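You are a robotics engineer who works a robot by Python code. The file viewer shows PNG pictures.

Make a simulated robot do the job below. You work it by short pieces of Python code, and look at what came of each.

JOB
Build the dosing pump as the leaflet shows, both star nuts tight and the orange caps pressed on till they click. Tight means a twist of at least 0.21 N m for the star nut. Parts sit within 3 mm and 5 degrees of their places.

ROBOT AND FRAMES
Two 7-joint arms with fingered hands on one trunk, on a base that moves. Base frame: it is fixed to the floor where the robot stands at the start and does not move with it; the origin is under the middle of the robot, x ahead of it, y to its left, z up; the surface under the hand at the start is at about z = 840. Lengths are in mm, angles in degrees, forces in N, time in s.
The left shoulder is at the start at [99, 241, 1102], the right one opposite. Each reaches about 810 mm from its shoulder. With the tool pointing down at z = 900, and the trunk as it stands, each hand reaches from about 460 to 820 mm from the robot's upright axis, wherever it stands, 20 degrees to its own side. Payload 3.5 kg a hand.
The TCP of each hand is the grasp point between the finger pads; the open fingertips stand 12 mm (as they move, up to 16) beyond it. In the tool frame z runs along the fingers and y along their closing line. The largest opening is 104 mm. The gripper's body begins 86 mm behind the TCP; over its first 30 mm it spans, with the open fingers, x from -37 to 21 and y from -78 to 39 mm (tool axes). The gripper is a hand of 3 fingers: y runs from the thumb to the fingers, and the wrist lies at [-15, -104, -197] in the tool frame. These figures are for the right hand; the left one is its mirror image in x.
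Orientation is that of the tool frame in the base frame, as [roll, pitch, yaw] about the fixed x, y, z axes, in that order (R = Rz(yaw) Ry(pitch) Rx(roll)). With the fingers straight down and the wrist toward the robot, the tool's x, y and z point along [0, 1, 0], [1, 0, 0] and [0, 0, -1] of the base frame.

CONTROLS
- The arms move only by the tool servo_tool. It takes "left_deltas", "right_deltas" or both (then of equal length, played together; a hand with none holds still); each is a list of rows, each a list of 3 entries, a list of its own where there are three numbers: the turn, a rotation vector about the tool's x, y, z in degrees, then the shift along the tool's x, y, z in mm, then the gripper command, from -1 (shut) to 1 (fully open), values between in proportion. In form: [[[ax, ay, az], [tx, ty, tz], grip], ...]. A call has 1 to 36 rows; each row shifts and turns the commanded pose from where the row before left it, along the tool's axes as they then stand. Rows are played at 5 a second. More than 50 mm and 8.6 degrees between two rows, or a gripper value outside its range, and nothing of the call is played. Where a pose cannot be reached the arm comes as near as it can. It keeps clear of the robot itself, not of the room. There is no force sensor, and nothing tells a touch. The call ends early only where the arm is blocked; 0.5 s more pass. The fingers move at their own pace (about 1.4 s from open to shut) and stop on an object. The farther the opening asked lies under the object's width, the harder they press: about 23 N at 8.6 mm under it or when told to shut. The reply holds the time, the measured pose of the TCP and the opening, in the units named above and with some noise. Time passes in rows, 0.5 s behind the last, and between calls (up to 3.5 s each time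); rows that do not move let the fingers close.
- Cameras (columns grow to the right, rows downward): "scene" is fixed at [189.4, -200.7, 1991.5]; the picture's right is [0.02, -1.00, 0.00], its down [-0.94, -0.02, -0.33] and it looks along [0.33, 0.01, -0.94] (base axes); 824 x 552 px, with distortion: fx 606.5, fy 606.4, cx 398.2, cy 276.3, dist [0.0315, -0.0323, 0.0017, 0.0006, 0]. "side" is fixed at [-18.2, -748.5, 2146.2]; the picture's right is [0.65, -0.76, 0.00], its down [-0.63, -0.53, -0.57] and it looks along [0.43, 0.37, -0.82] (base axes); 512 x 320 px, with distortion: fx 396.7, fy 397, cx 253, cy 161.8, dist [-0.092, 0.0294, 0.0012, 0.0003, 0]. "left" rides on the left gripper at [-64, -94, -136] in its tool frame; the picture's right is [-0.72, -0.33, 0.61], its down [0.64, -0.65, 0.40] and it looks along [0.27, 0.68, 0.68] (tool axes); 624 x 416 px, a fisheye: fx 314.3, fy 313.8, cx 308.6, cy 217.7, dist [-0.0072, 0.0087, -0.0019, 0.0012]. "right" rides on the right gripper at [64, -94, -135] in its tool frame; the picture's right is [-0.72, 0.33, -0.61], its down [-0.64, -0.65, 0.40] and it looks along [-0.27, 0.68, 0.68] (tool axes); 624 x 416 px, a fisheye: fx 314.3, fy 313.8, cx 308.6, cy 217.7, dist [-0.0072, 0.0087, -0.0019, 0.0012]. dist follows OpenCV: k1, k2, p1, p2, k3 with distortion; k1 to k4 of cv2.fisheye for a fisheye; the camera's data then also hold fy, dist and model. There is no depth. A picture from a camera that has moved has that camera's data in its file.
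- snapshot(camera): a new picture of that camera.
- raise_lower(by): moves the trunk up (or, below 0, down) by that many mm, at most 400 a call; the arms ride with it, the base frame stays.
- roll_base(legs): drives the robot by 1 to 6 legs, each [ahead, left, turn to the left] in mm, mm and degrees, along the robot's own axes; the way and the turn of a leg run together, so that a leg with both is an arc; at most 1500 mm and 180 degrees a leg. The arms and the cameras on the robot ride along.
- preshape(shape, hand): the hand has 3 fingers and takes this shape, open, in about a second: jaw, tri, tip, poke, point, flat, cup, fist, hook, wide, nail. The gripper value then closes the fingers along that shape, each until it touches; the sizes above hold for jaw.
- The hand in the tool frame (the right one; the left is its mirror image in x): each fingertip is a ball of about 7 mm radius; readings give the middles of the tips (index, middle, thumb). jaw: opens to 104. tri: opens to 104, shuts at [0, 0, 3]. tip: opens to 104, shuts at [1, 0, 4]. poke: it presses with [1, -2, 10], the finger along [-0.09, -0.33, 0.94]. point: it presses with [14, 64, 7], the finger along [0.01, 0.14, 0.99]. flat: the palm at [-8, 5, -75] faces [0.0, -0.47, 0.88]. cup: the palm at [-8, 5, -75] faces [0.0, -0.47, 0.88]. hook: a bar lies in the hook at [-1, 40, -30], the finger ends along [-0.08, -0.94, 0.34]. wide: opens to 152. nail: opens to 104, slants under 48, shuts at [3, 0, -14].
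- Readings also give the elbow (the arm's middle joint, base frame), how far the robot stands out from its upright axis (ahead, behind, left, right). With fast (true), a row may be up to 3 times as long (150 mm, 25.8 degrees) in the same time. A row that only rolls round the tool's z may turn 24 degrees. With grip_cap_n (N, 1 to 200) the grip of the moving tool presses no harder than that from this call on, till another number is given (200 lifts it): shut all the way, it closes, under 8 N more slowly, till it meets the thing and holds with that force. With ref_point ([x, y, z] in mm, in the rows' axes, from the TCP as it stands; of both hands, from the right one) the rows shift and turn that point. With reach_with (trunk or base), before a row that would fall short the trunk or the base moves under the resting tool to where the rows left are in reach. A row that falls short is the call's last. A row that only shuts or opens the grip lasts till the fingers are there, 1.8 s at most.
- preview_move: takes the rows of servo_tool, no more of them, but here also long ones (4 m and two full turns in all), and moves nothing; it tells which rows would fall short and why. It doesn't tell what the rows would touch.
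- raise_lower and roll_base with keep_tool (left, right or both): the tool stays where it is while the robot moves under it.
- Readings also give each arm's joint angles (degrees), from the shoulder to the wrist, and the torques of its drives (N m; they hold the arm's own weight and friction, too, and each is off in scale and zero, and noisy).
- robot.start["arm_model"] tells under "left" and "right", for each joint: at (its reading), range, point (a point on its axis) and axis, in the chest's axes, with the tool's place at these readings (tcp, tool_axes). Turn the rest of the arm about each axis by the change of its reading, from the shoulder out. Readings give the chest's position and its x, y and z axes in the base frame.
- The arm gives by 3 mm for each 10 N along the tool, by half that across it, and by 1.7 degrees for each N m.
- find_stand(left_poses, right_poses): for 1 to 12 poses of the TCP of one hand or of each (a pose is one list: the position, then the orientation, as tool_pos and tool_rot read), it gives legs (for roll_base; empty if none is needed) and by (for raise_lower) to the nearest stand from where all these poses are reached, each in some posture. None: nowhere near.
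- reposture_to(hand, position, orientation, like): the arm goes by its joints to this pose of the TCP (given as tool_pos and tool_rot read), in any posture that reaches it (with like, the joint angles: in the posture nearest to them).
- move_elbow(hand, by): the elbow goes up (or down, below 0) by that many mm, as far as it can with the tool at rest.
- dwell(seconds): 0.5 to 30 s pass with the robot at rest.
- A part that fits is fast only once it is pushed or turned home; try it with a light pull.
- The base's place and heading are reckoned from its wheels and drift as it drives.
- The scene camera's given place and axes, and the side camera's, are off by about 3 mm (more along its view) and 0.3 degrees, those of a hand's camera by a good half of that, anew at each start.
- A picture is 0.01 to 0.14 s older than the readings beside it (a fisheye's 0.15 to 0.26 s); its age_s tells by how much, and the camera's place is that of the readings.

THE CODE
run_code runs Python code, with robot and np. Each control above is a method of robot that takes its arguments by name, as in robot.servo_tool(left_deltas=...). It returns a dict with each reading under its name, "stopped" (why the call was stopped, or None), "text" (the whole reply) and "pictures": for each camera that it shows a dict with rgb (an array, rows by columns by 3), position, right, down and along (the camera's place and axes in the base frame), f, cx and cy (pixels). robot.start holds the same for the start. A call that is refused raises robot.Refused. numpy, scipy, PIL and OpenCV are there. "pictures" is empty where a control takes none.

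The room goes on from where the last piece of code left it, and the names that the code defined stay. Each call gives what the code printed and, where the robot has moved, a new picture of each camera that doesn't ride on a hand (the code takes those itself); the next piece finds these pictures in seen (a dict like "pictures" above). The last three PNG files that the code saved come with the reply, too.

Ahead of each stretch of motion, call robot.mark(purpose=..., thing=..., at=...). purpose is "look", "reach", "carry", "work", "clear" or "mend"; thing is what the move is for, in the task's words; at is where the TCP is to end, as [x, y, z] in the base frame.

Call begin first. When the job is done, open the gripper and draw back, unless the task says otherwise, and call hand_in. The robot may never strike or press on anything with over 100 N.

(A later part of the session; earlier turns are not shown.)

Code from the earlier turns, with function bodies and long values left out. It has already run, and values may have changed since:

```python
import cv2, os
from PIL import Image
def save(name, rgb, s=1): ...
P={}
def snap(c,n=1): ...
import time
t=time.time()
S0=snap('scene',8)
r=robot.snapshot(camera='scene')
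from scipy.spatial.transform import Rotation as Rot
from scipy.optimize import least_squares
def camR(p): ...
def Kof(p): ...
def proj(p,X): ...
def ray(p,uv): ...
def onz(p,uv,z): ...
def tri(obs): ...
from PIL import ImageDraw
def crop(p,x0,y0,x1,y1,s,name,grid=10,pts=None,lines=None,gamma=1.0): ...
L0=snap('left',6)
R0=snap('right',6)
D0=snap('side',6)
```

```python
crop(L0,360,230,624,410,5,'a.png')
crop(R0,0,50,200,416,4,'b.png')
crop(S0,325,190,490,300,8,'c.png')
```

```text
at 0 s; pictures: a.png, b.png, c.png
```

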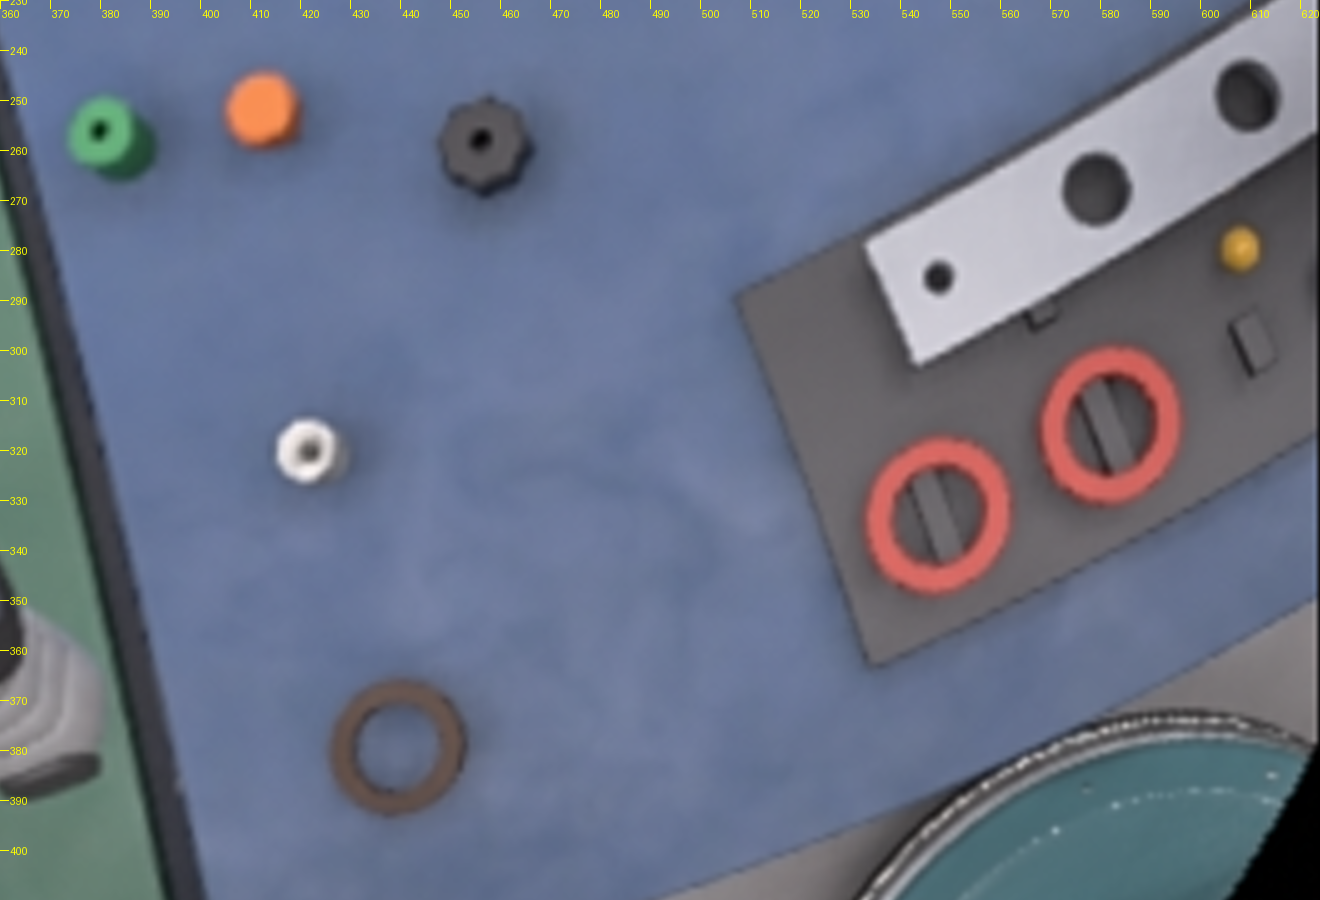

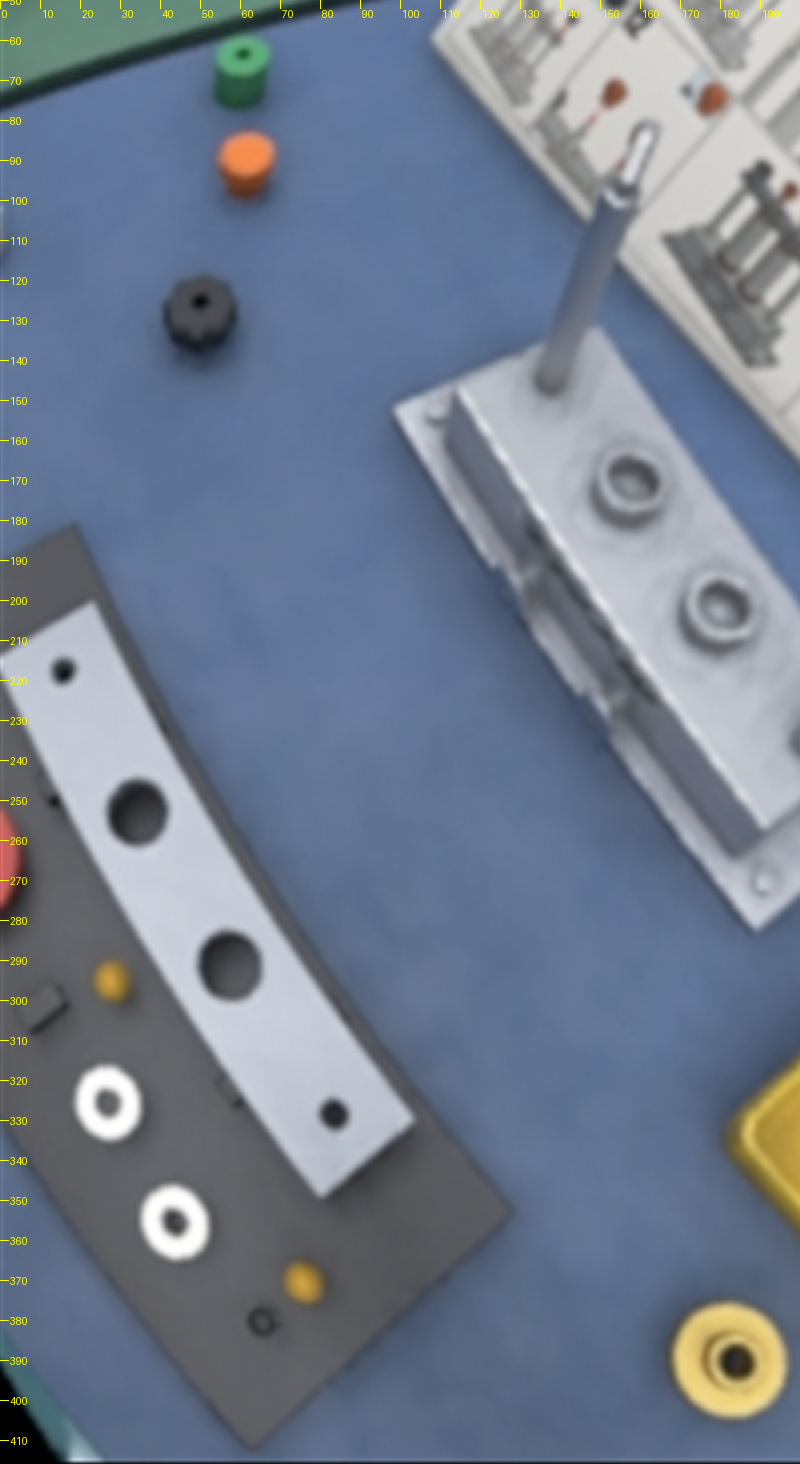

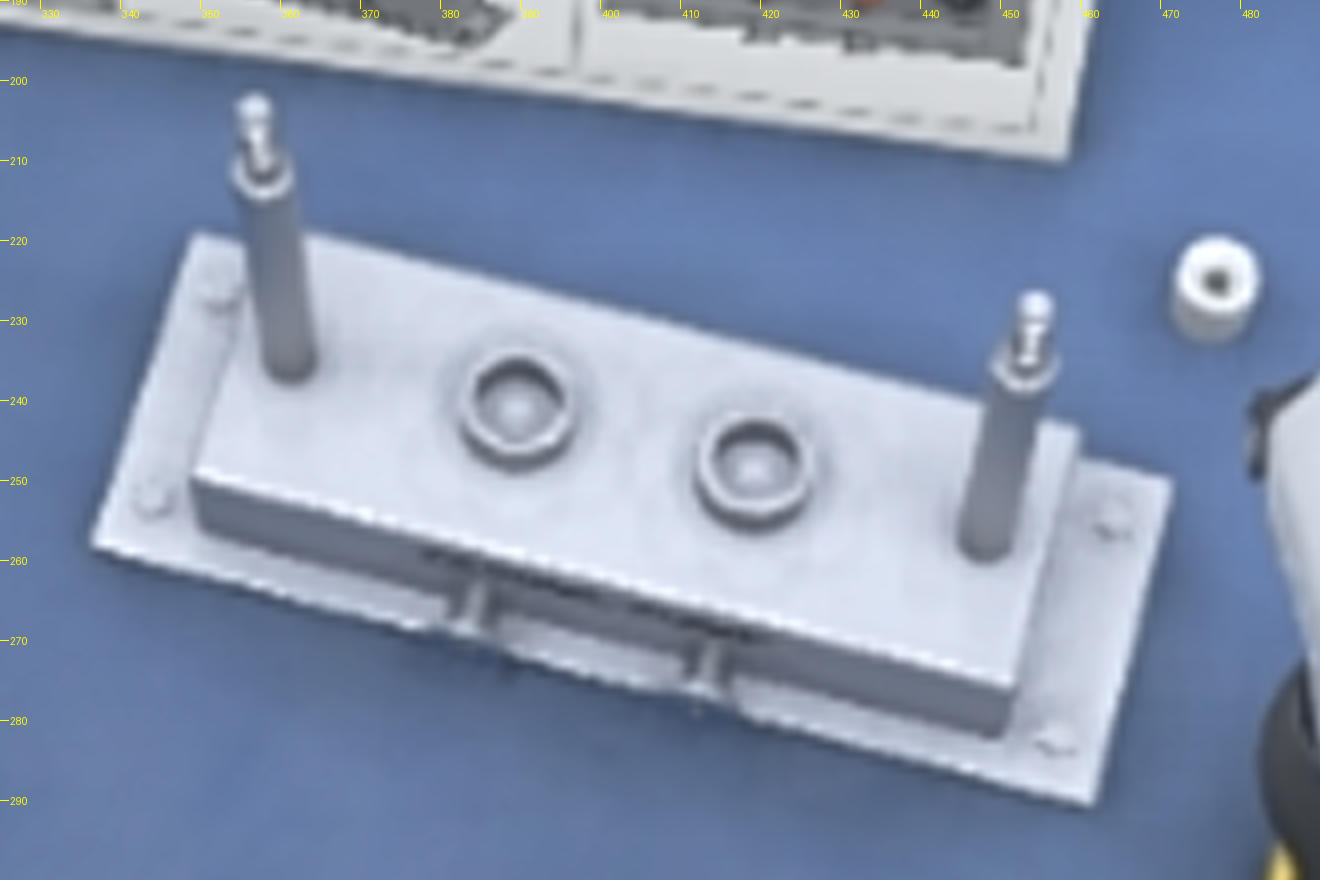

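```python
OB={'S':dict(greenL=(238.6,225.2),capL=(264.2,241.6),nutL=(289,272),seatL=(231.8,295.6),brown=(214,348.6),b1=(329.4,341),b2=(359,349),b3=(389.6,357.4),b4=(419.2,365.6),
 ring1=(305.8,371.2),ring2=(336.4,379.8),ball1=(372.8,375),ball2=(430.6,394.6),w1=(385.4,391.8),w2=(406.6,400.2),m1=(305.6,321),m2=(284.4,385.6),m3=(438.2,428.2),m4=(453.8,361.2),
 p1t=(512.1,124.9),p1d=(503.9,150.1),capR=(535.4,145.6),bar1=(564.3,167.6),bar2=(602.6,137.8),p2t=(529.8,203.6),p2d=(520.1,224.6),seatR=(477.2,224.4),gl1=(567.2,268.1),gl2=(502,361.8),
 pLt=(356.75,203.4),pLs=(357.9,211.5),pRt=(454.5,228.1),pRs=(453.1,235.5),sL=(389.75,240.1),sR=(419.4,247.6),c_nl=(336.25,258.1),c_nr=(461.75,290.6),c_fr=(471.5,250.1),c_fl=(349.4,219),k_nl=(349.1,249.4),k_nr=(451.5,275.75),k_fr=(460,243.4)),
'L':dict(pLt=(470.5,119),pLs=(475.5,132.5),pRt=(563.3,64.7),pRs=(565.2,80),sL=(515.2,151.3),sR=(541.8,135.2),c_nl=(484.3,213.8),c_nr=(596.2,146.5),c_fl=(463.5,176.7),k_nl=(490.5,190.5),k_nr=(584.2,134.7),k_fr=(561.3,109.5),k_fl=(472.5,161.3),
 seatR=(551.3,95),p1t=(497.7,18.3),p1d=(507.8,50.8),p2t=(568.3,36.7),p2d=(572.2,73.8),capR=(519.5,34.5),bar1=(552.8,14.2),greenL=(380.2,256.2),capL=(412.2,251.6),nutL=(456.2,258),seatL=(421.2,320.2),brown=(439.4,379.4),
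 b1=(547.6,285.4),b2=(579.2,267.8),b3=(609.4,249),ring1=(547.6,333),ring2=(582.2,315),ball1=(608,279.6),m1=(507,289),m2=(534.4,363.6)),
'R':dict(pLt=(162.2,82),pLs=(155.2,98),pRt=(244.4,191.4),pRs=(233,203),sL=(157.6,169.6),sR=(180,201.2),c_nl=(98,152.4),c_nr=(189.2,283),c_fr=(226.8,251),k_nl=(114.8,147),k_nr=(191.4,257.2),k_fr=(223.4,232.4),k_fl=(149.8,131.6),
 seatR=(249,231.2),p2t=(320,243),p2d=(285.4,261.6),p1t=(336,173.6),p1d=(306.6,195.2),greenL=(60.75,63.75),capL=(61.75,88.25),nutL=(50,125.25),b1=(15.75,217.5),b2=(34.25,253),b3=(57.5,291.25),b4=(83.5,328.5),
 ball1=(28,295.25),ball2=(76,370.75),w1=(27,325.5),w2=(43.75,355.5),gl2=(184.25,390.5),m1=(18.75,180.75),m4=(128.75,353),m3=(63,412.5)),
'D':dict(greenL=(203.4,119.4),capL=(207.2,131),seatL=(178.2,141.2),brown=(156,155.4),ring1=(178.2,185.4),ring2=(186.2,196.8),b1=(196.6,181.2),b2=(204.4,192),b3=(213,203.8),b4=(221.4,215.6),ball1=(201,206),ball2=(216.2,230.2),
 w1=(199.8,215.4),w2=(204.8,224.8),seatR=(296.4,181.6),p1t=(339.8,147.2),p1d=(335.6,161.8),p2t=(319.2,180.6),p2d=(315.6,194.4),capR=(351.2,168.8),bar1=(349.8,179),bar2=(378.6,179.2),gl1=(320.2,224.8),c_nr=(267.2,202),c_fr=(285.6,190.6))}
CAM={'S':S0,'L':L0,'R':R0,'D':D0}
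def adj(p,d):
    q=dict(p); R=camR(p); R2=Rot.from_rotvec(np.radians(d[3:])).as_matrix().T@R
    q['position']=p['position']+d[:3]@R; q['right'],q['down'],q['along']=R2; return q
names=sorted({n for c in OB for n in OB[c] if sum(n in OB[k] for k in OB)>1})
X0=np.array([tri([(CAM[c],OB[c][n]) for c in OB if n in OB[c]])[0] for n in names])
cs=list(OB)
def res(x):
    r=[];X=x[24:].reshape(-1,3)
    for i,c in enumerate(cs):
        d=x[6*i:6*i+6]; q=adj(CAM[c],d)
        idx=[j for j,n in enumerate(names) if n in OB[c]]
        r.append(((proj(q,X[idx])-np.array([OB[c][names[j]] for j in idx]))/0.35).ravel())
        sg=np.array([3,3,5,.3,.3,.3]) if c in 'SD' else np.array([1.5,1.5,2,.2,.2,.2])
        r.append(d/sg)
    return np.concatenate(r)
s=least_squares(res,np.r_[np.zeros(24),X0.ravel()],loss='soft_l1')
print(s.x[:24].reshape(4,6), np.sqrt(np.mean(s.fun**2))*.35)
PT=dict(zip(names,s.x[24:].reshape(-1,3)))
CA={c:adj(CAM[c],s.x[6*i:6*i+6]) for i,c in enumerate(cs)}
DC={c:s.x[6*i:6*i+6] for i,c in enumerate(cs)}
for n in names: print(n,PT[n],[ (c,np.round(proj(CA[c],PT[n])[0]-OB[c][n],1).tolist()) for c in OB if n in OB[c]])
```

```text
[[-0.78  0.84 -1.42 -0.01  0.11  0.11]
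 [-0.43  0.78  0.33 -0.05 -0.05  0.09]
 [ 1.79  0.45  0.64  0.03 -0.06 -0.07]
 [-0.42 -0.27  4.13  0.05  0.01  0.03]] 0.13904763977541934
b1 [448.74 -67.01 865.99] [('S', [0.2, -0.0]), ('L', [-0.0, 0.1]), ('R', [-0.0, -0.0]), ('D', [-0.0, -0.1])]
b2 [ 434.06 -123.31  866.22] [('S', [0.0, 0.1]), ('L', [-0.0, -0.0]), ('R', [-0.0, -0.0]), ('D', [0.0, -0.0])]
b3 [ 419.19 -181.41  865.83] [('S', [0.0, 0.0]), ('L', [0.0, 0.1]), ('R', [0.1, -0.0]), ('D', [-0.0, -0.1])]
b4 [ 404.68 -237.16  864.05] [('S', [0.1, 0.2]), ('R', [0.0, -0.1]), ('D', [0.0, -0.1])]
ball1 [ 387.62 -150.67  854.52] [('S', [0.2, 0.0]), ('L', [0.1, 0.1]), ('R', [-0.1, -0.2]), ('D', [0.2, 0.1])]
ball2 [ 352.91 -258.82  855.35] [('S', [0.1, 0.0]), ('R', [0.0, -0.0]), ('D', [-0.1, -0.0])]
bar1 [ 789.64 -517.97  933.36] [('S', [-0.0, -0.0]), ('L', [-0.0, -0.0]), ('D', [-0.0, 0.2])]
bar2 [ 857.56 -598.84  934.32] [('S', [-0.0, 0.0]), ('D', [0.0, -0.0])]
brown [435.34 155.88 845.73] [('S', [0.0, -0.1]), ('L', [0.0, 0.1]), ('D', [0.0, 0.0])]
c_fl [711.82 -91.53 845.52] [('S', [-0.0, -0.0]), ('L', [0.0, 0.0])]
c_fr [ 646.32 -342.77  846.79] [('S', [0.1, -0.0]), ('R', [-0.1, 0.1]), ('D', [0.1, -0.3])]
c_nl [623.51 -68.95 847.32] [('S', [0.0, 0.2]), ('L', [-0.3, -0.3]), ('R', [-0.1, 0.1])]
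c_nr [ 559.39 -321.39  846.74] [('S', [0.1, 0.1]), ('L', [-0.1, -0.0]), ('R', [0.1, -0.2]), ('D', [-0.4, 0.5])]
capL [651.86  76.02 862.39] [('S', [-0.0, -0.2]), ('L', [-0.0, -0.2]), ('R', [-0.3, 0.2]), ('D', [-0.1, -0.0])]
capR [ 883.15 -482.43  860.07] [('S', [0.0, 0.1]), ('L', [-0.0, 0.0]), ('D', [0.0, -0.1])]
gl1 [ 604.78 -528.48  863.44] [('S', [0.0, -0.1]), ('D', [-0.1, 0.1])]
gl2 [ 414.62 -391.8   865.89] [('S', [-0.0, 0.0]), ('R', [0.0, -0.0])]
greenL [685.54 130.25 865.06] [('S', [-0.0, -0.2]), ('L', [0.0, -0.1]), ('R', [-0.2, 0.0]), ('D', [0.1, 0.1])]
k_fl [ 694.61 -114.51  890.7 ] [('L', [0.0, 0.1]), ('R', [0.0, -0.0])]
k_fr [ 642.47 -314.96  890.48] [('S', [0.0, 0.0]), ('L', [-0.1, -0.2]), ('R', [-0.1, 0.1])]
k_nl [627.78 -97.77 889.01] [('S', [-0.0, -0.5]), ('L', [0.1, -0.1]), ('R', [-0.3, 0.2])]
k_nr [ 575.61 -297.92  889.37] [('S', [0.2, -0.1]), ('L', [0.0, 0.0]), ('R', [-0.1, -0.1])]
m1 [492.45 -15.5  845.84] [('S', [-0.1, -0.0]), ('L', [-0.0, -0.1]), ('R', [-0.1, 0.1])]
m2 [367.11  16.21 842.57] [('S', [-0.0, 0.0]), ('L', [0.0, -0.0])]
m3 [ 293.54 -272.55  847.2 ] [('S', [-0.2, -0.0]), ('R', [0.1, 0.1])]
m4 [ 417.13 -303.79  850.72] [('S', [0.4, 0.0]), ('R', [-0.2, -0.1])]
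nutL [587.33  20.9  862.59] [('S', [0.1, -0.0]), ('L', [-0.1, -0.0]), ('R', [-0.1, 0.0])]
p1d [ 873.65 -416.02  855.43] [('S', [0.1, 0.2]), ('L', [-0.2, 0.0]), ('R', [0.1, -0.1]), ('D', [-0.0, 0.0])]
p1t [ 873.45 -415.96  951.57] [('S', [-0.0, 0.0]), ('L', [0.2, 0.4]), ('R', [0.4, -0.3]), ('D', [0.1, 0.1])]
p2d [ 700.49 -441.8   855.52] [('S', [-0.1, 0.0]), ('L', [-0.2, -0.2]), ('R', [-0.1, 0.2]), ('D', [-0.0, 0.0])]
p2t [ 700.86 -441.64  953.53] [('S', [0.1, -0.3]), ('L', [0.3, -0.1]), ('R', [-0.3, 0.1]), ('D', [0.0, -0.2])]
pLs [ 656.29 -120.6  1000.21] [('S', [-0.1, -0.1]), ('L', [0.1, 0.0]), ('R', [0.1, 0.0])]
pLt [ 656.88 -120.73 1030.22] [('S', [0.1, 0.4]), ('L', [-0.0, 0.2]), ('R', [0.4, -0.2])]
pRs [ 611.99 -291.01 1000.82] [('S', [-0.2, -0.0]), ('L', [-0.2, -0.3]), ('R', [-0.1, 0.3])]
pRt [ 613.01 -291.01 1030.18] [('S', [-0.2, 0.2]), ('L', [-0.0, 0.1]), ('R', [0.3, -0.0])]
ring1 [392.09 -24.79 859.86] [('S', [-0.1, -0.2]), ('L', [0.1, 0.1]), ('D', [0.1, 0.1])]
ring2 [376.98 -82.92 859.36] [('S', [-0.0, -0.1]), ('L', [0.0, 0.1]), ('D', [-0.0, 0.1])]
sL [ 641.   -176.72  904.96] [('S', [-0.3, 0.1]), ('L', [0.1, 0.0]), ('R', [0.3, 0.0])]
sR [ 626.79 -234.6   903.99] [('S', [-0.2, 0.0]), ('L', [0.2, 0.2]), ('R', [0.5, -0.1])]
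seatL [536.56 128.59 862.61] [('S', [-0.0, 0.1]), ('L', [-0.0, -0.1]), ('D', [0.0, 0.0])]
seatR [ 697.08 -353.61  861.36] [('S', [-0.0, -0.1]), ('L', [0.0, 0.1]), ('R', [0.0, 0.2]), ('D', [-0.0, -0.4])]
w1 [ 356.43 -174.74  856.99] [('S', [-0.0, -0.0]), ('R', [-0.0, 0.0]), ('D', [0.0, 0.0])]
w2 [ 341.38 -214.45  857.65] [('S', [0.1, 0.1]), ('R', [0.0, -0.1]), ('D', [-0.0, -0.1])]
at 0 s; pictures: none, as the robot has not moved
```

```python
def pose(x,y,z,psi): return [x,y,z,180,0,90+psi]
tests={'bar2':pose(857,-599,920,-25),'bar1':pose(790,-518,920,-22),'capR':pose(883,-482,855,-17),'p1':pose(873,-416,940,-14),'p2':pose(700,-442,940,-14),'seatR':pose(697,-354,855,-14),
'sR':pose(627,-235,910,-14),'sRhigh':pose(627,-235,1110,-14),'sL':pose(641,-177,910,-14),'ball2':pose(353,-259,858,-14),'ball1':pose(388,-151,858,0),'w2':pose(341,-214,858,0),'gl2':pose(415,-392,860,-14),'greenR':pose(305,-395,858,-14),'postL':pose(656,-121,1030,-14)}
for k,v in tests.items():
    try:
        r=robot.find_stand(right_poses=[v]); print(k,r['text'])
    except Exception as e: print(k,'ERR',e)
print(r)
for uv in [(164,374),(460,468),(620,146),(247,118),(560,440)]:
    print(uv,onz(CA['S'],uv,841))
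print('greenR',onz(CA['S'],(505.8,420.6),865),'nutR',onz(CA['D'],(275.2,262.6),862.5))
crop(S0,100,330,560,552,3,'a.png',grid=20,gamma=0.7)
crop(D0,60,130,300,320,5,'b.png',grid=20,gamma=0.6)
```

```text
bar2 legs: [[150.0, -150.0, 0.0], [0.0, 0.0, 30.0]]
by: 100.0
bar1 legs: [[150.0, -75.0, 0.0], [0.0, 0.0, 15.0]]
by: 100.0
capR legs: [[150.0, -150.0, 0.0], [0.0, 0.0, 30.0]]
by: 100.0
p1 legs: [[150.0, -150.0, 0.0], [0.0, 0.0, 30.0]]
by: 100.0
p2 legs: [[75.0, 0.0, 0.0]]
by: 0.0
seatR legs: []
by: -100.0
sR legs: []
by: 0.0
sRhigh legs: []
by: 0.0
sL legs: []
by: 0.0
ball2 legs: []
by: 100.0
ball1 legs: []
by: 100.0
w2 legs: []
by: 200.0
gl2 legs: []
by: 0.0
greenR legs: []
by: 100.0
postL legs: [[75.0, 0.0, 0.0]]
by: 0.0
{'stopped': None, 'text': 'legs: [[75.0, 0.0, 0.0]]\nby: 0.0', 'legs': [[75.0, 0.0, 0.0]], 'by': 0.0, 'pictures': {}}
(164, 374) [386.09 245.89 841.  ]
(460, 468) [ 225.16 -312.22  841.  ]
(620, 146) [ 896.74 -669.61  841.  ]
(247, 118) [953.73 145.04 841.  ]
(560, 440) [ 277.48 -495.93  841.  ]
greenR [ 307.54 -394.36  865.  ] nutR [ 393.42 -493.9   862.5 ]
at 0 s; pictures: scene, side, a.png, b.png
```

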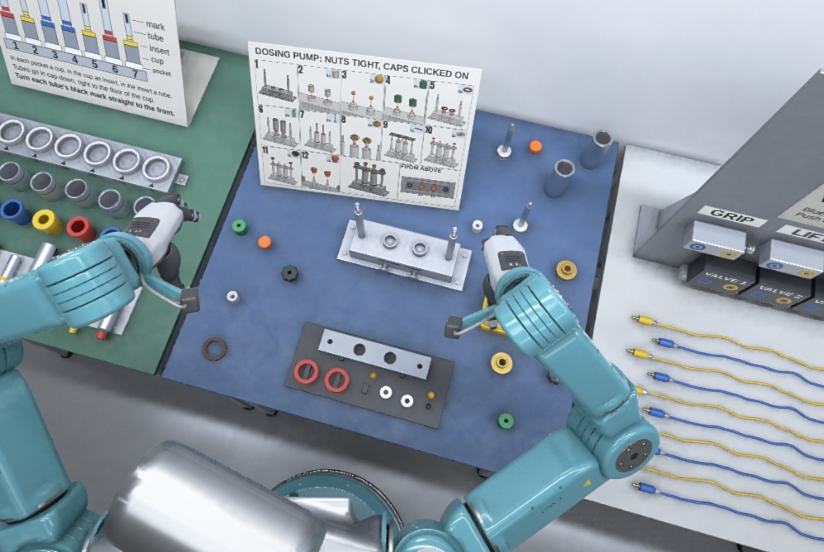

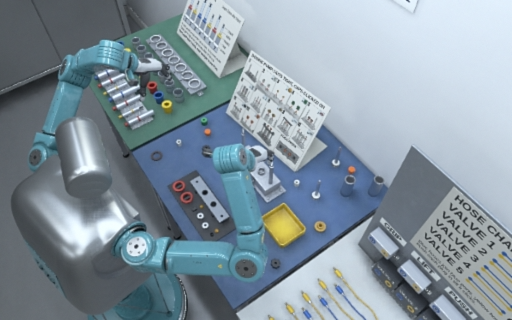

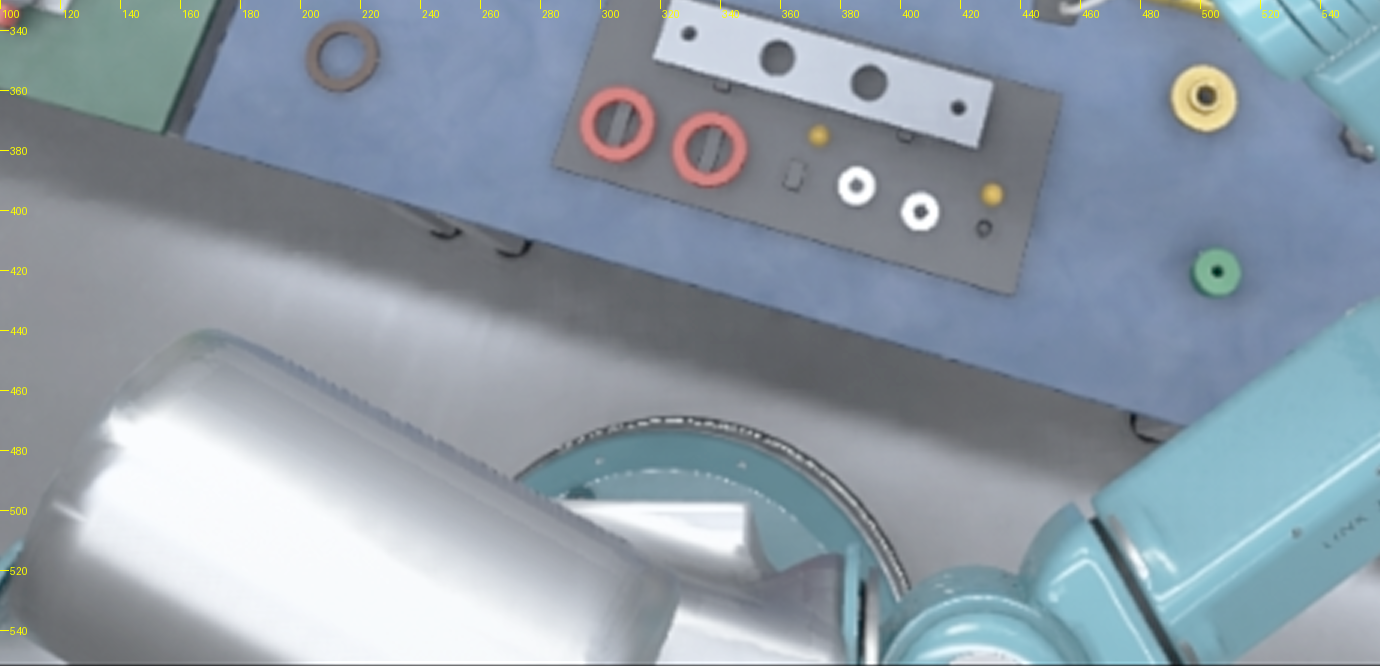

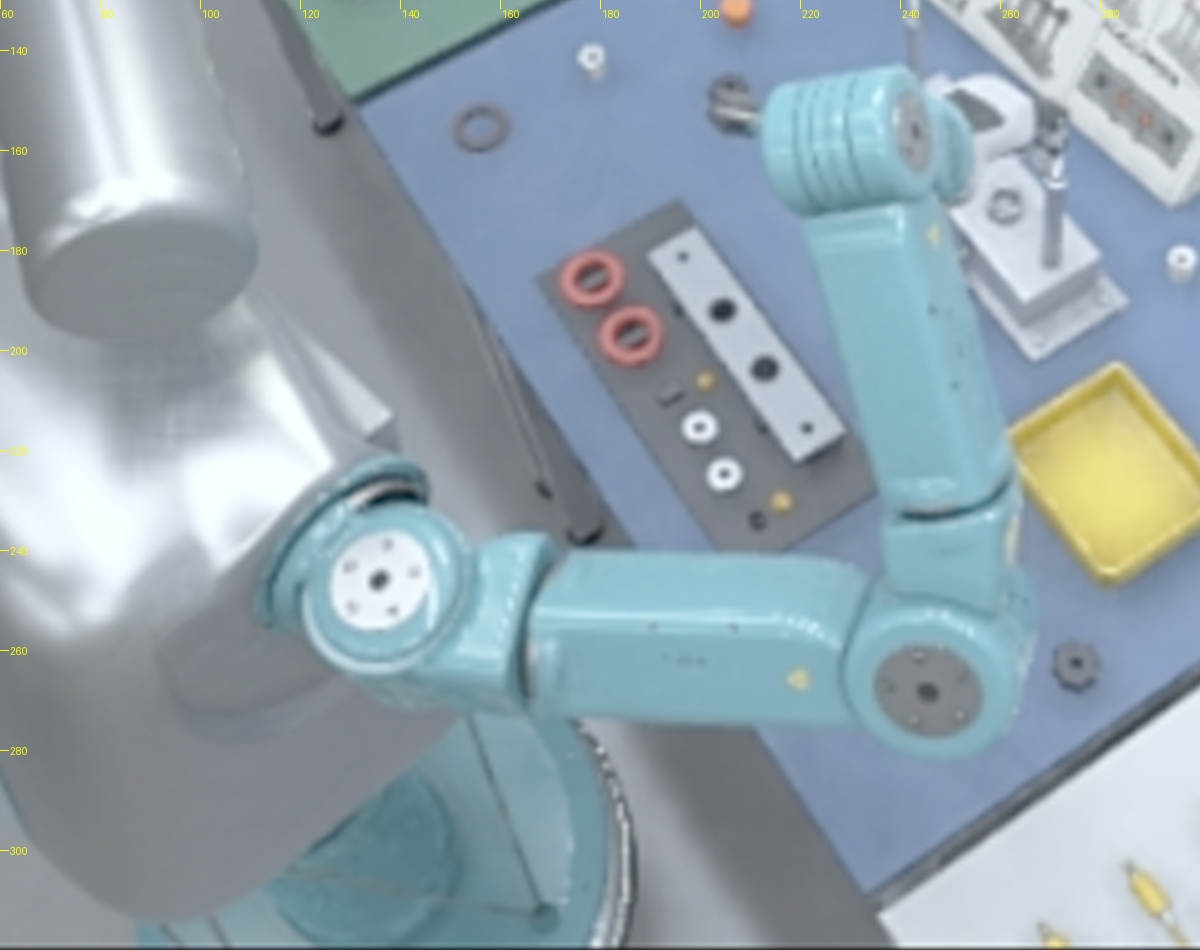

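```python
for uv in [(248,407),(271,412),(482,473)]: print('leg S',onz(CA['S'],uv,10))
for uv in [(125.5,154.5),(168.5,227.5),(177,236)]: print('leg D',onz(CA['D'],uv,10))
print(tri([(CA['S'],(349,498)),(CA['D'],(138.5,213))]))
def circ(c,r,n=48,t0=0,t1=360):
    t=np.radians(np.linspace(t0,t1,n+1)); return np.stack([c[0]+r*np.cos(t),c[1]+r*np.sin(t),c[2]+0*t],1)
crop(D0,0,30,260,320,4,'a.png',grid=20,gamma=0.7,lines=[proj(CA['D'],circ((0,0,z),r)) for z,r in [(200,240),(841,130)]]+[proj(CA['D'],[[0,0,0],[0,0,1100]])])
crop(S0,0,400,560,552,2.5,'b.png',grid=20,gamma=0.8,lines=[proj(CA['S'],circ((0,0,z),r)) for z,r in [(200,240),(841,130)]])
r=robot.preview_move(right_deltas=[[[0,0,0],[-267,387,244],1]]); print(r['text'])
r=robot.preview_move(right_deltas=[[[0,0,0],[-22,227,309],1]]); print(r['text'])
r=robot.preview_move(right_deltas=[[[0,0,0],[117,-130,305],1]]); print(r['text']); print(r.keys())
```

```text
leg S [426.94 283.73  10.  ]
leg S [412.27 208.69  10.  ]
leg S [ 238.51 -461.06   10.  ]
leg D [597.41 900.7   10.  ]
leg D [424.08 286.43  10.  ]
leg D [419.6  208.74  10.  ]
(array([ 174.79, -132.59, 1088.61]), array([-0.03,  0.06,  0.14, -0.06]))
right hand would fall short: row 1 (row 1: the arm is stretched; short by 204.0 mm and 0.0 degrees; no clear posture reaches the last pose from here; it does with the base 141.0 mm ahead and -141.0 to the left and the trunk moved by -150.0; with reach_with the robot looks for a place from which the rows are in reach)
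right fingertips at the last pose, as now bent (base frame): [[916.0, -592.0, 916.0], [917.0, -609.0, 915.0], [799.0, -598.0, 917.0]]
every row is in reach
right fingertips at the last pose, as now bent (base frame): [[756.0, -347.0, 851.0], [757.0, -364.0, 850.0], [639.0, -353.0, 852.0]]
right hand would fall short: row 1 (row 1: joint 4 at its end (1 is at the shoulder); short by 177.0 mm and 0.0 degrees; the last pose is in reach with the trunk moved by 150.0 mm; with reach_with the robot looks for a place from which the rows are in reach)
right fingertips at the last pose, as now bent (base frame): [[399.0, -208.0, 855.0], [400.0, -225.0, 854.0], [282.0, -214.0, 856.0]]
dict_keys(['stopped', 'text', 'right hand would fall short', 'right fingertips at the last pose, as now bent (base frame)', 'pictures'])
at 0 s; pictures: scene, side, a.png, b.png
```

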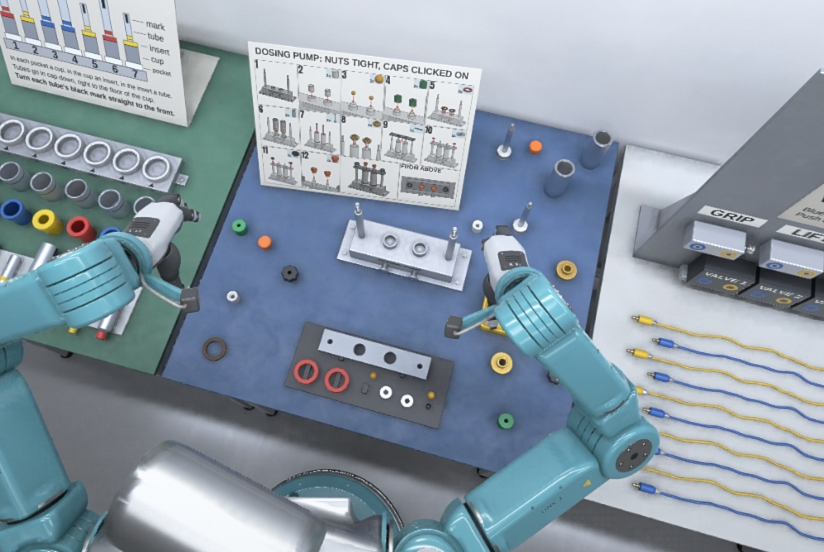

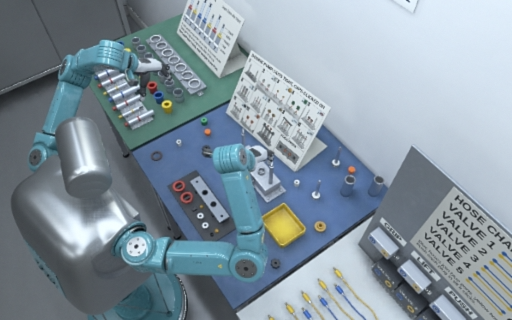

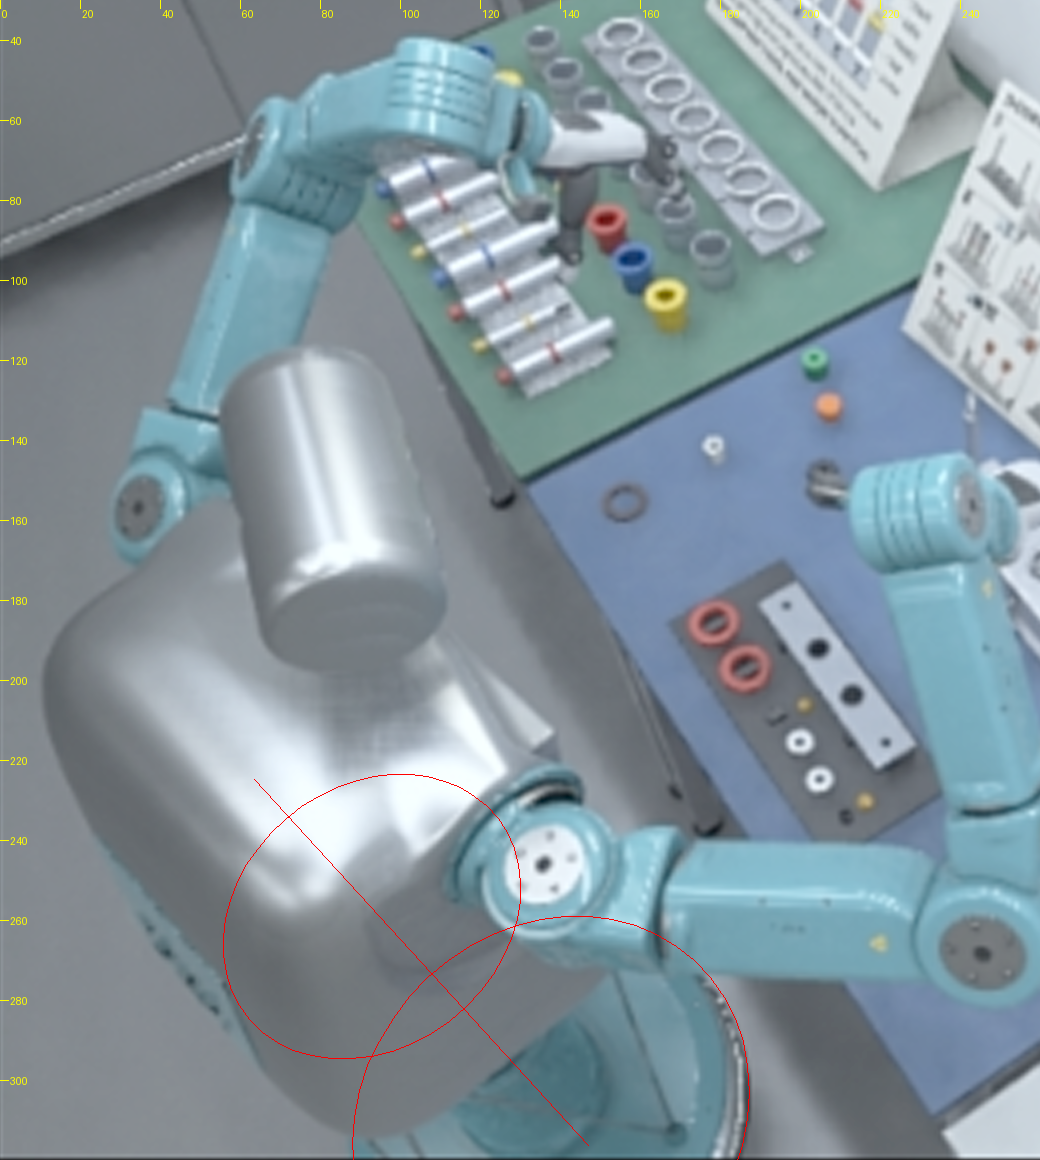

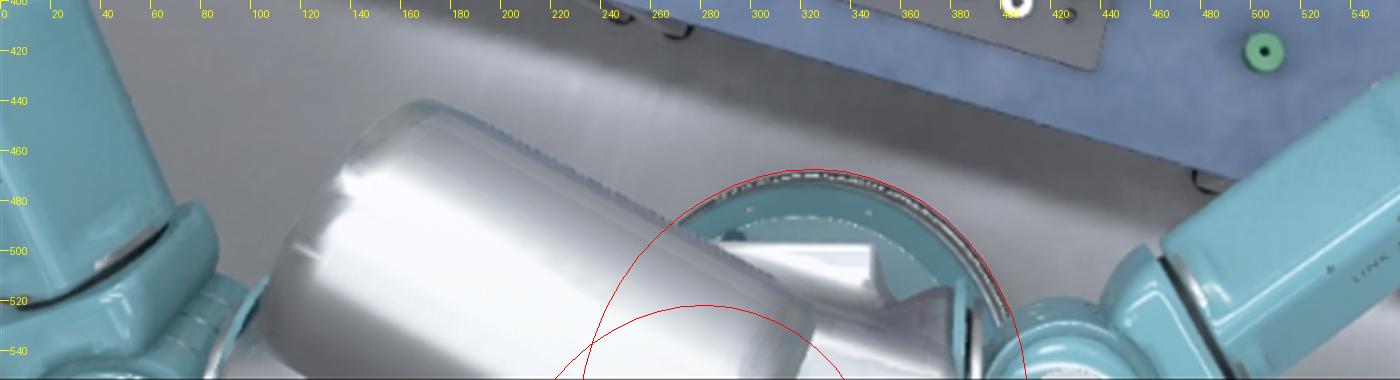

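```python
AM=robot.start['arm_model']
def rodr(a,t):
    K=np.array([[0,-a[2],a[1]],[a[2],0,-a[0]],[-a[1],a[0],0]]); return np.eye(3)+np.sin(t)*K+(1-np.cos(t))*K@K
MM={h:dict(at=np.array(AM[h]['at']),rg=np.array(AM[h]['range']),pt=np.array(AM[h]['point']),ax=np.array(AM[h]['axis'])/np.linalg.norm(AM[h]['axis'],axis=1,keepdims=True),tcp=np.array(AM[h]['tcp']),R=np.array(AM[h]['tool_axes']).T) for h in ('left','right')}
def fk(h,q,full=False):
    m=MM[h]; R=np.eye(3); t=np.zeros(3); ps=[];axs=[]
    for i in range(7):
        ps.append(R@m['pt'][i]+t); axs.append(R@m['ax'][i])
        Ri=rodr(m['ax'][i],np.radians(q[i]-m['at'][i])); t=t+R@(m['pt'][i]-Ri@m['pt'][i]); R=R@Ri
    p=R@m['tcp']+t; Rt=R@m['R']
    return (p,Rt,np.array(ps),np.array(axs)) if full else (p,Rt)
st=robot.start
Cp=np.array(st['chest position']); CR=np.array(st['chest axes']).T
for h in MM:
    p,R=fk(h,st[h+'_joint angles']); print(h,Cp+CR@p,st[h+'_tool_pos']); print(CR@R); print(CR@R.T)
print(np.array([robot.snapshot(camera='right')['pictures']['right']['position'] for i in range(4)]))
```

```text
left [ 477.23   87.89 1234.24] [476.6, 88.0, 1234.6]
[[-0.  1. -0.]
 [ 1.  0.  0.]
 [ 0. -0. -1.]]
[[ 0.05  0.98 -0.22]
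 [ 0.98  0.    0.22]
 [ 0.22 -0.22 -0.95]]
right [ 471.24 -331.27 1162.8 ] [470.3, -331.4, 1163.9]
[[ 0.  1. -0.]
 [ 1. -0.  0.]
 [ 0. -0. -1.]]
[[ 0.05  0.98 -0.21]
 [ 0.98 -0.    0.22]
 [ 0.22 -0.22 -0.95]]
[[ 378.  -266.6 1298.7]
 [ 378.  -266.6 1298.7]
 [ 378.  -266.6 1298.7]
 [ 378.  -266.6 1298.7]]
at 0 s; pictures: none, as the robot has not moved
```

```python
def Rdown(psi): return Rot.from_euler('xyz',[180,0,90+psi],degrees=True).as_matrix()
def ik(h,p,R,q0,w=0.0,it=60):
    m=MM[h]; q=np.array(q0,float); lo=m['rg'][:,0]; hi=m['rg'][:,1]
    for k in range(it):
        pp,RR,ps,axs=fk(h,q,True)
        e=np.r_[(p-pp)/200,Rot.from_matrix(R@RR.T).as_rotvec()]
        J=np.vstack([np.cross(axs,pp-ps).T/200,axs.T])
        mar=np.minimum(q-lo,hi-q); g=np.where(q-lo<hi-q,1,-1)*np.exp(-mar/10)
        Jp=J.T@np.linalg.inv(J@J.T+2e-3*np.eye(6))
        dq=Jp@e+(np.eye(7)-np.linalg.pinv(J)@J)@g*(w if k<it-8 else 0)
        dq*=min(1,0.3/max(1e-9,np.abs(dq).max()))
        q=np.clip(q+np.degrees(dq),lo,hi)
    pp,RR=fk(h,q)
    err=np.linalg.norm(p-pp)+200*Rot.from_matrix(R@RR.T).magnitude()
    return q,err,np.minimum(q-lo,hi-q)
def chest(stand,bow,z):
    x,y,hd=stand; Rz=Rot.from_euler('z',hd,degrees=True).as_matrix()
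    return np.array([x,y,0])+Rz@np.array([360*np.sin(np.radians(bow)),0,z]), Rz@Rot.from_euler('y',bow,degrees=True).as_matrix()
def chk(h,P,psi,ch):
    c,R=ch; q,e,m=ik(h,R.T@(np.array(P,float)-c),R.T@Rdown(psi),[60,40,-40,80,60,-60,40],w=0.5,it=40)
    return (int(m.min()),int(m.argmin()+1)) if e<1.5 else None
T={'right':dict(seatR=(697,-354,855),sR=(627,-235,910),sRhi=(627,-235,1080),sL=(641,-177,910),postR=(612,-291,1030),ball2=(353,-259,858),ball1=(388,-151,858),w2=(341,-214,858),w1=(356,-175,858),ring2=(377,-83,858),gl2=(415,-392,860),gl1=(605,-528,860),greenR=(307,-394,858),nutR=(393,-494,858),bridge=(427,-152,860),p2=(700,-442,940)),
'left':dict(seatL=(537,129,855),greenL=(686,130,858),sL=(641,-177,910),sLhi=(641,-177,1080),postL=(656,-121,1030),ring1=(392,-25,858),ring2=(377,-83,858),ball1=(388,-151,858),w1=(356,-175,858),bridge=(427,-152,860),nutL=(587,21,858))}
t=time.time()
for stand,bow,z in [((0,0,-15),6,1255),((0,0,-15),0,1355)]:
    ch=chest(stand,bow,z); print(stand,bow,z)
    for h in T:
        for n,Pp in T[h].items():
            print('  ',h,n,[chk(h,Pp,psi,ch) for psi in (-74,-44,-14,16,46)])
print(time.time()-t)
```

```text
(0, 0, -15) 6 1255
   right seatR [None, None, None, None, None]
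   right sR [None, (16, 2), (28, 2), (31, 2), None]
   right sRhi [None, (22, 2), (32, 2), (35, 2), (25, 4)]
   right sL [None, None, (17, 2), (21, 2), None]
   right postR [(14, 2), (27, 6), (40, 6), (42, 2), (31, 4)]
   right ball2 [(12, 6), (11, 6), (19, 4), (22, 4), (31, 4)]
   right ball1 [(10, 6), (5, 6), (24, 6), (29, 4), (35, 4)]
   right w2 [(9, 6), (4, 6), (18, 4), (19, 4), (26, 4)]
   right w1 [(7, 6), (2, 6), (22, 4), (22, 4), (28, 4)]
   right ring2 [None, (4, 6), (18, 6), (31, 4), (35, 4)]
   right gl2 [(15, 6), (31, 6), (38, 4), (45, 4), (58, 6)]
   right gl1 [None, None, None, None, None]
   right greenR [(11, 6), (17, 4), (18, 4), (26, 4), (38, 4)]
   right nutR [(24, 6), (43, 4), (46, 4), (58, 4), (50, 6)]
   right bridge [(13, 6), (10, 6), (27, 6), (37, 4), (44, 4)]
   right p2 [None, None, None, None, None]
   left seatL [(54, 4), (41, 4), (34, 4), (28, 6), (13, 6)]
   left greenL [None, (53, 4), (59, 2), (46, 6), (31, 6)]
   left sL [None, (19, 2), (14, 2), None, None]
   left sLhi [None, (24, 2), (19, 2), None, None]
   left postL [(26, 2), (33, 2), (30, 2), (19, 2), None]
   left ring1 [(27, 4), (21, 4), (21, 6), (2, 6), (6, 6)]
   left ring2 [(31, 4), (26, 4), (17, 6), (7, 6), None]
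   left ball1 [(41, 2), (37, 2), (20, 6), (6, 6), (7, 2)]
   left w1 [(37, 2), (32, 2), (17, 6), (3, 6), (1, 2)]
   left bridge [(41, 2), (37, 2), (25, 6), (11, 6), (8, 2)]
   left nutL [(55, 2), (58, 4), (47, 6), (28, 6), (14, 6)]
(0, 0, -15) 0 1355
   right seatR [None, None, None, None, None]
   right sR [None, None, None, None, None]
   right sRhi [None, None, (22, 2), (19, 4), None]
   right sL [None, None, None, None, None]
   right postR [None, (9, 4), (29, 2), (17, 4), None]
   right ball2 [(13, 6), (30, 6), (44, 4), (47, 4), (57, 4)]
   right ball1 [(14, 6), (26, 6), (40, 2), (46, 2), (48, 2)]
   right w2 [(10, 6), (25, 6), (42, 4), (43, 4), (51, 4)]
   right w1 [(10, 6), (24, 6), (44, 6), (46, 4), (54, 4)]
   right ring2 [(9, 2), (21, 2), (31, 2), (38, 2), (41, 2)]
   right gl2 [(31, 6), (49, 6), (61, 2), (63, 2), (47, 4)]
   right gl1 [None, None, None, None, None]
   right greenR [(23, 6), (42, 4), (43, 4), (50, 4), (63, 4)]
   right nutR [(41, 6), (61, 6), (67, 4), (51, 4), None]
   right bridge [(14, 2), (26, 2), (36, 2), (42, 2), (43, 2)]
   right p2 [None, None, None, None, None]
   left seatL [(56, 4), (64, 2), (60, 4), (46, 6), (28, 6)]
   left greenL [None, None, None, None, None]
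   left sL [None, None, None, None, None]
   left sLhi [None, None, None, None, None]
   left postL [None, None, (13, 2), None, None]
   left ring1 [(52, 4), (45, 4), (42, 6), (22, 6), (9, 6)]
   left ring2 [(46, 2), (44, 2), (36, 2), (21, 6), (10, 6)]
   left ball1 [(34, 2), (32, 2), (24, 2), (13, 2), None]
   left w1 [(31, 2), (28, 2), (19, 2), (7, 2), None]
   left bridge [(32, 2), (31, 2), (23, 2), (11, 2), None]
   left nutL [(9, 4), (44, 2), (42, 2), (33, 2), (9, 4)]
18.29737091064453
at 0 s; pictures: none, as the robot has not moved
```

```python
for stand,bow,z in [((60,-40,-10),7,1255),((70,-50,-8),9,1230),((55,-50,-6),7,1255)]:
    ch=chest(stand,bow,z); print(stand,bow,z)
    for h in T:
        for n,Pp in T[h].items():
            print('  ',h,n,[chk(h,Pp,psi,ch) for psi in (-74,-44,-14,16,46)])
```

```text
(60, -40, -10) 7 1255
   right seatR [None, (30, 2), (40, 2), (35, 4), None]
   right sR [(14, 6), (22, 6), (38, 6), (48, 2), (46, 2)]
   right sRhi [(18, 6), (23, 6), (27, 6), (37, 6), (41, 6)]
   right sL [(6, 2), (23, 2), (33, 2), (39, 2), (38, 2)]
   right postR [(20, 6), (22, 6), (30, 6), (42, 6), (43, 6)]
   right ball2 [(10, 6), (11, 4), (5, 4), (6, 4), (13, 4)]
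   right ball1 [(2, 2), (13, 2), (12, 6), (15, 4), (18, 4)]
   right w2 [(7, 2), (13, 4), (6, 4), (5, 4), (9, 4)]
   right w1 [(4, 2), (16, 2), (11, 4), (8, 4), (12, 4)]
   right ring2 [None, (7, 2), (13, 6), (20, 4), (21, 4)]
   right gl2 [(11, 6), (18, 4), (17, 4), (24, 4), (35, 4)]
   right gl1 [(33, 6), (49, 6), (64, 4), (48, 4), None]
   right greenR [(3, 6), (2, 4), (3, 4), (9, 4), (19, 4)]
   right nutR [(18, 6), (22, 4), (25, 4), (35, 4), (48, 4)]
   right bridge [(2, 2), (11, 6), (15, 6), (21, 4), (26, 4)]
   right p2 [None, (42, 2), (49, 2), (32, 4), None]
   left seatL [(42, 4), (30, 4), (24, 4), (24, 4), (11, 6)]
   left greenL [(50, 4), (65, 2), (59, 4), (41, 6), (23, 6)]
   left sL [(26, 2), (29, 2), (24, 2), (12, 2), None]
   left sLhi [(30, 2), (31, 2), (27, 2), (16, 2), None]
   left postL [(37, 2), (40, 2), (32, 6), (22, 6), (13, 2)]
   left ring1 [(16, 4), (11, 4), (12, 4), (17, 6), (6, 2)]
   left ring2 [(20, 4), (16, 4), (14, 6), (13, 2), (1, 2)]
   left ball1 [(31, 4), (28, 4), (13, 6), (7, 2), None]
   left w1 [(31, 4), (29, 4), (12, 6), (4, 2), None]
   left bridge [(37, 4), (33, 4), (17, 6), (5, 6), None]
   left nutL [(55, 4), (43, 4), (39, 4), (22, 6), (12, 6)]
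(70, -50, -8) 9 1230
   right seatR [(25, 2), (37, 6), (49, 2), (51, 2), (33, 4)]
   right sR [(17, 6), (18, 6), (31, 6), (47, 6), (53, 2)]
   right sRhi [(19, 6), (25, 6), (26, 6), (34, 6), (38, 6)]
   right sL [(14, 6), (18, 6), (30, 6), (44, 2), (45, 2)]
   right postR [(21, 6), (23, 6), (27, 6), (38, 6), (41, 6)]
   right ball2 [(0, 6), (3, 4), None, None, (3, 4)]
   right ball1 [(0, 2), (10, 2), (12, 4), (7, 4), (10, 4)]
   right w2 [(5, 2), (7, 4), None, None, (1, 4)]
   right w1 [(2, 2), (13, 2), (5, 4), (1, 4), (4, 4)]
   right ring2 [None, (4, 2), (17, 2), (13, 4), (13, 4)]
   right gl2 [(11, 6), (9, 4), (8, 4), (14, 4), (25, 4)]
   right gl1 [(25, 6), (43, 6), (61, 6), (64, 6), (41, 4)]
   right greenR [None, None, None, (1, 4), (10, 4)]
   right nutR [(15, 6), (12, 4), (16, 4), (25, 4), (38, 4)]
   right bridge [None, (9, 2), (6, 6), (13, 4), (17, 4)]
   right p2 [(22, 6), (34, 6), (49, 6), (55, 6), (18, 4)]
   left seatL [(36, 4), (24, 4), (17, 4), (17, 4), (12, 6)]
   left greenL [(48, 6), (62, 4), (51, 4), (36, 6), (19, 6)]
   left sL [(30, 2), (31, 2), (25, 2), (15, 2), None]
   left sLhi [(31, 2), (32, 2), (27, 2), (17, 2), (0, 2)]
   left postL [(39, 2), (40, 2), (30, 6), (23, 6), (14, 2)]
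   left ring1 [(10, 4), (4, 4), (6, 4), (13, 4), (5, 2)]
   left ring2 [(13, 4), (10, 4), (12, 6), (11, 2), (0, 2)]
   left ball1 [(24, 4), (22, 4), (8, 6), (5, 2), None]
   left w1 [(24, 4), (23, 4), (12, 6), (2, 2), None]
   left bridge [(30, 4), (26, 4), (12, 6), (6, 2), None]
   left nutL [(48, 4), (36, 4), (32, 4), (18, 6), (16, 6)]
(55, -50, -6) 7 1255
   right seatR [None, (36, 2), (45, 2), (44, 4), None]
   right sR [(13, 6), (20, 6), (36, 6), (52, 2), (51, 2)]
   right sRhi [(19, 6), (23, 6), (26, 6), (36, 6), (40, 6)]
   right sL [(12, 2), (21, 6), (35, 6), (43, 2), (43, 2)]
   right postR [(20, 6), (22, 6), (28, 6), (41, 6), (44, 6)]
   right ball2 [None, (10, 4), (4, 4), (4, 4), (10, 4)]
   right ball1 [(1, 2), (13, 2), (11, 6), (13, 4), (17, 4)]
   right w2 [(7, 2), (12, 4), (5, 4), (3, 4), (7, 4)]
   right w1 [(3, 2), (15, 2), (10, 4), (7, 4), (10, 4)]
   right ring2 [None, (7, 2), (14, 6), (19, 4), (19, 4)]
   right gl2 [(11, 6), (16, 4), (15, 4), (21, 4), (32, 4)]
   right gl1 [(31, 6), (48, 6), (65, 6), (55, 4), None]
   right greenR [(2, 6), (0, 4), (1, 4), (7, 4), (16, 4)]
   right nutR [(18, 6), (19, 4), (22, 4), (31, 4), (44, 4)]
   right bridge [None, (11, 6), (13, 6), (19, 4), (23, 4)]
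   right p2 [(25, 4), (40, 6), (55, 6), (43, 4), None]
   left seatL [(48, 4), (35, 4), (28, 4), (28, 4), (11, 6)]
   left greenL [(36, 4), (58, 2), (59, 2), (43, 6), (26, 6)]
   left sL [(19, 2), (24, 2), (19, 2), (7, 2), None]
   left sLhi [(24, 2), (26, 2), (22, 2), (11, 2), None]
   left postL [(31, 2), (35, 2), (31, 2), (22, 2), (7, 2)]
   left ring1 [(19, 4), (13, 4), (14, 4), (17, 6), (7, 2)]
   left ring2 [(22, 4), (18, 4), (16, 6), (14, 2), (2, 2)]
   left ball1 [(33, 4), (30, 4), (15, 6), (8, 2), None]
   left w1 [(33, 4), (31, 4), (13, 6), (4, 2), None]
   left bridge [(40, 4), (35, 4), (20, 6), (4, 6), (0, 6)]
   left nutL [(56, 2), (48, 4), (43, 4), (25, 6), (12, 6)]
at 0 s; pictures: none, as the robot has not moved
```

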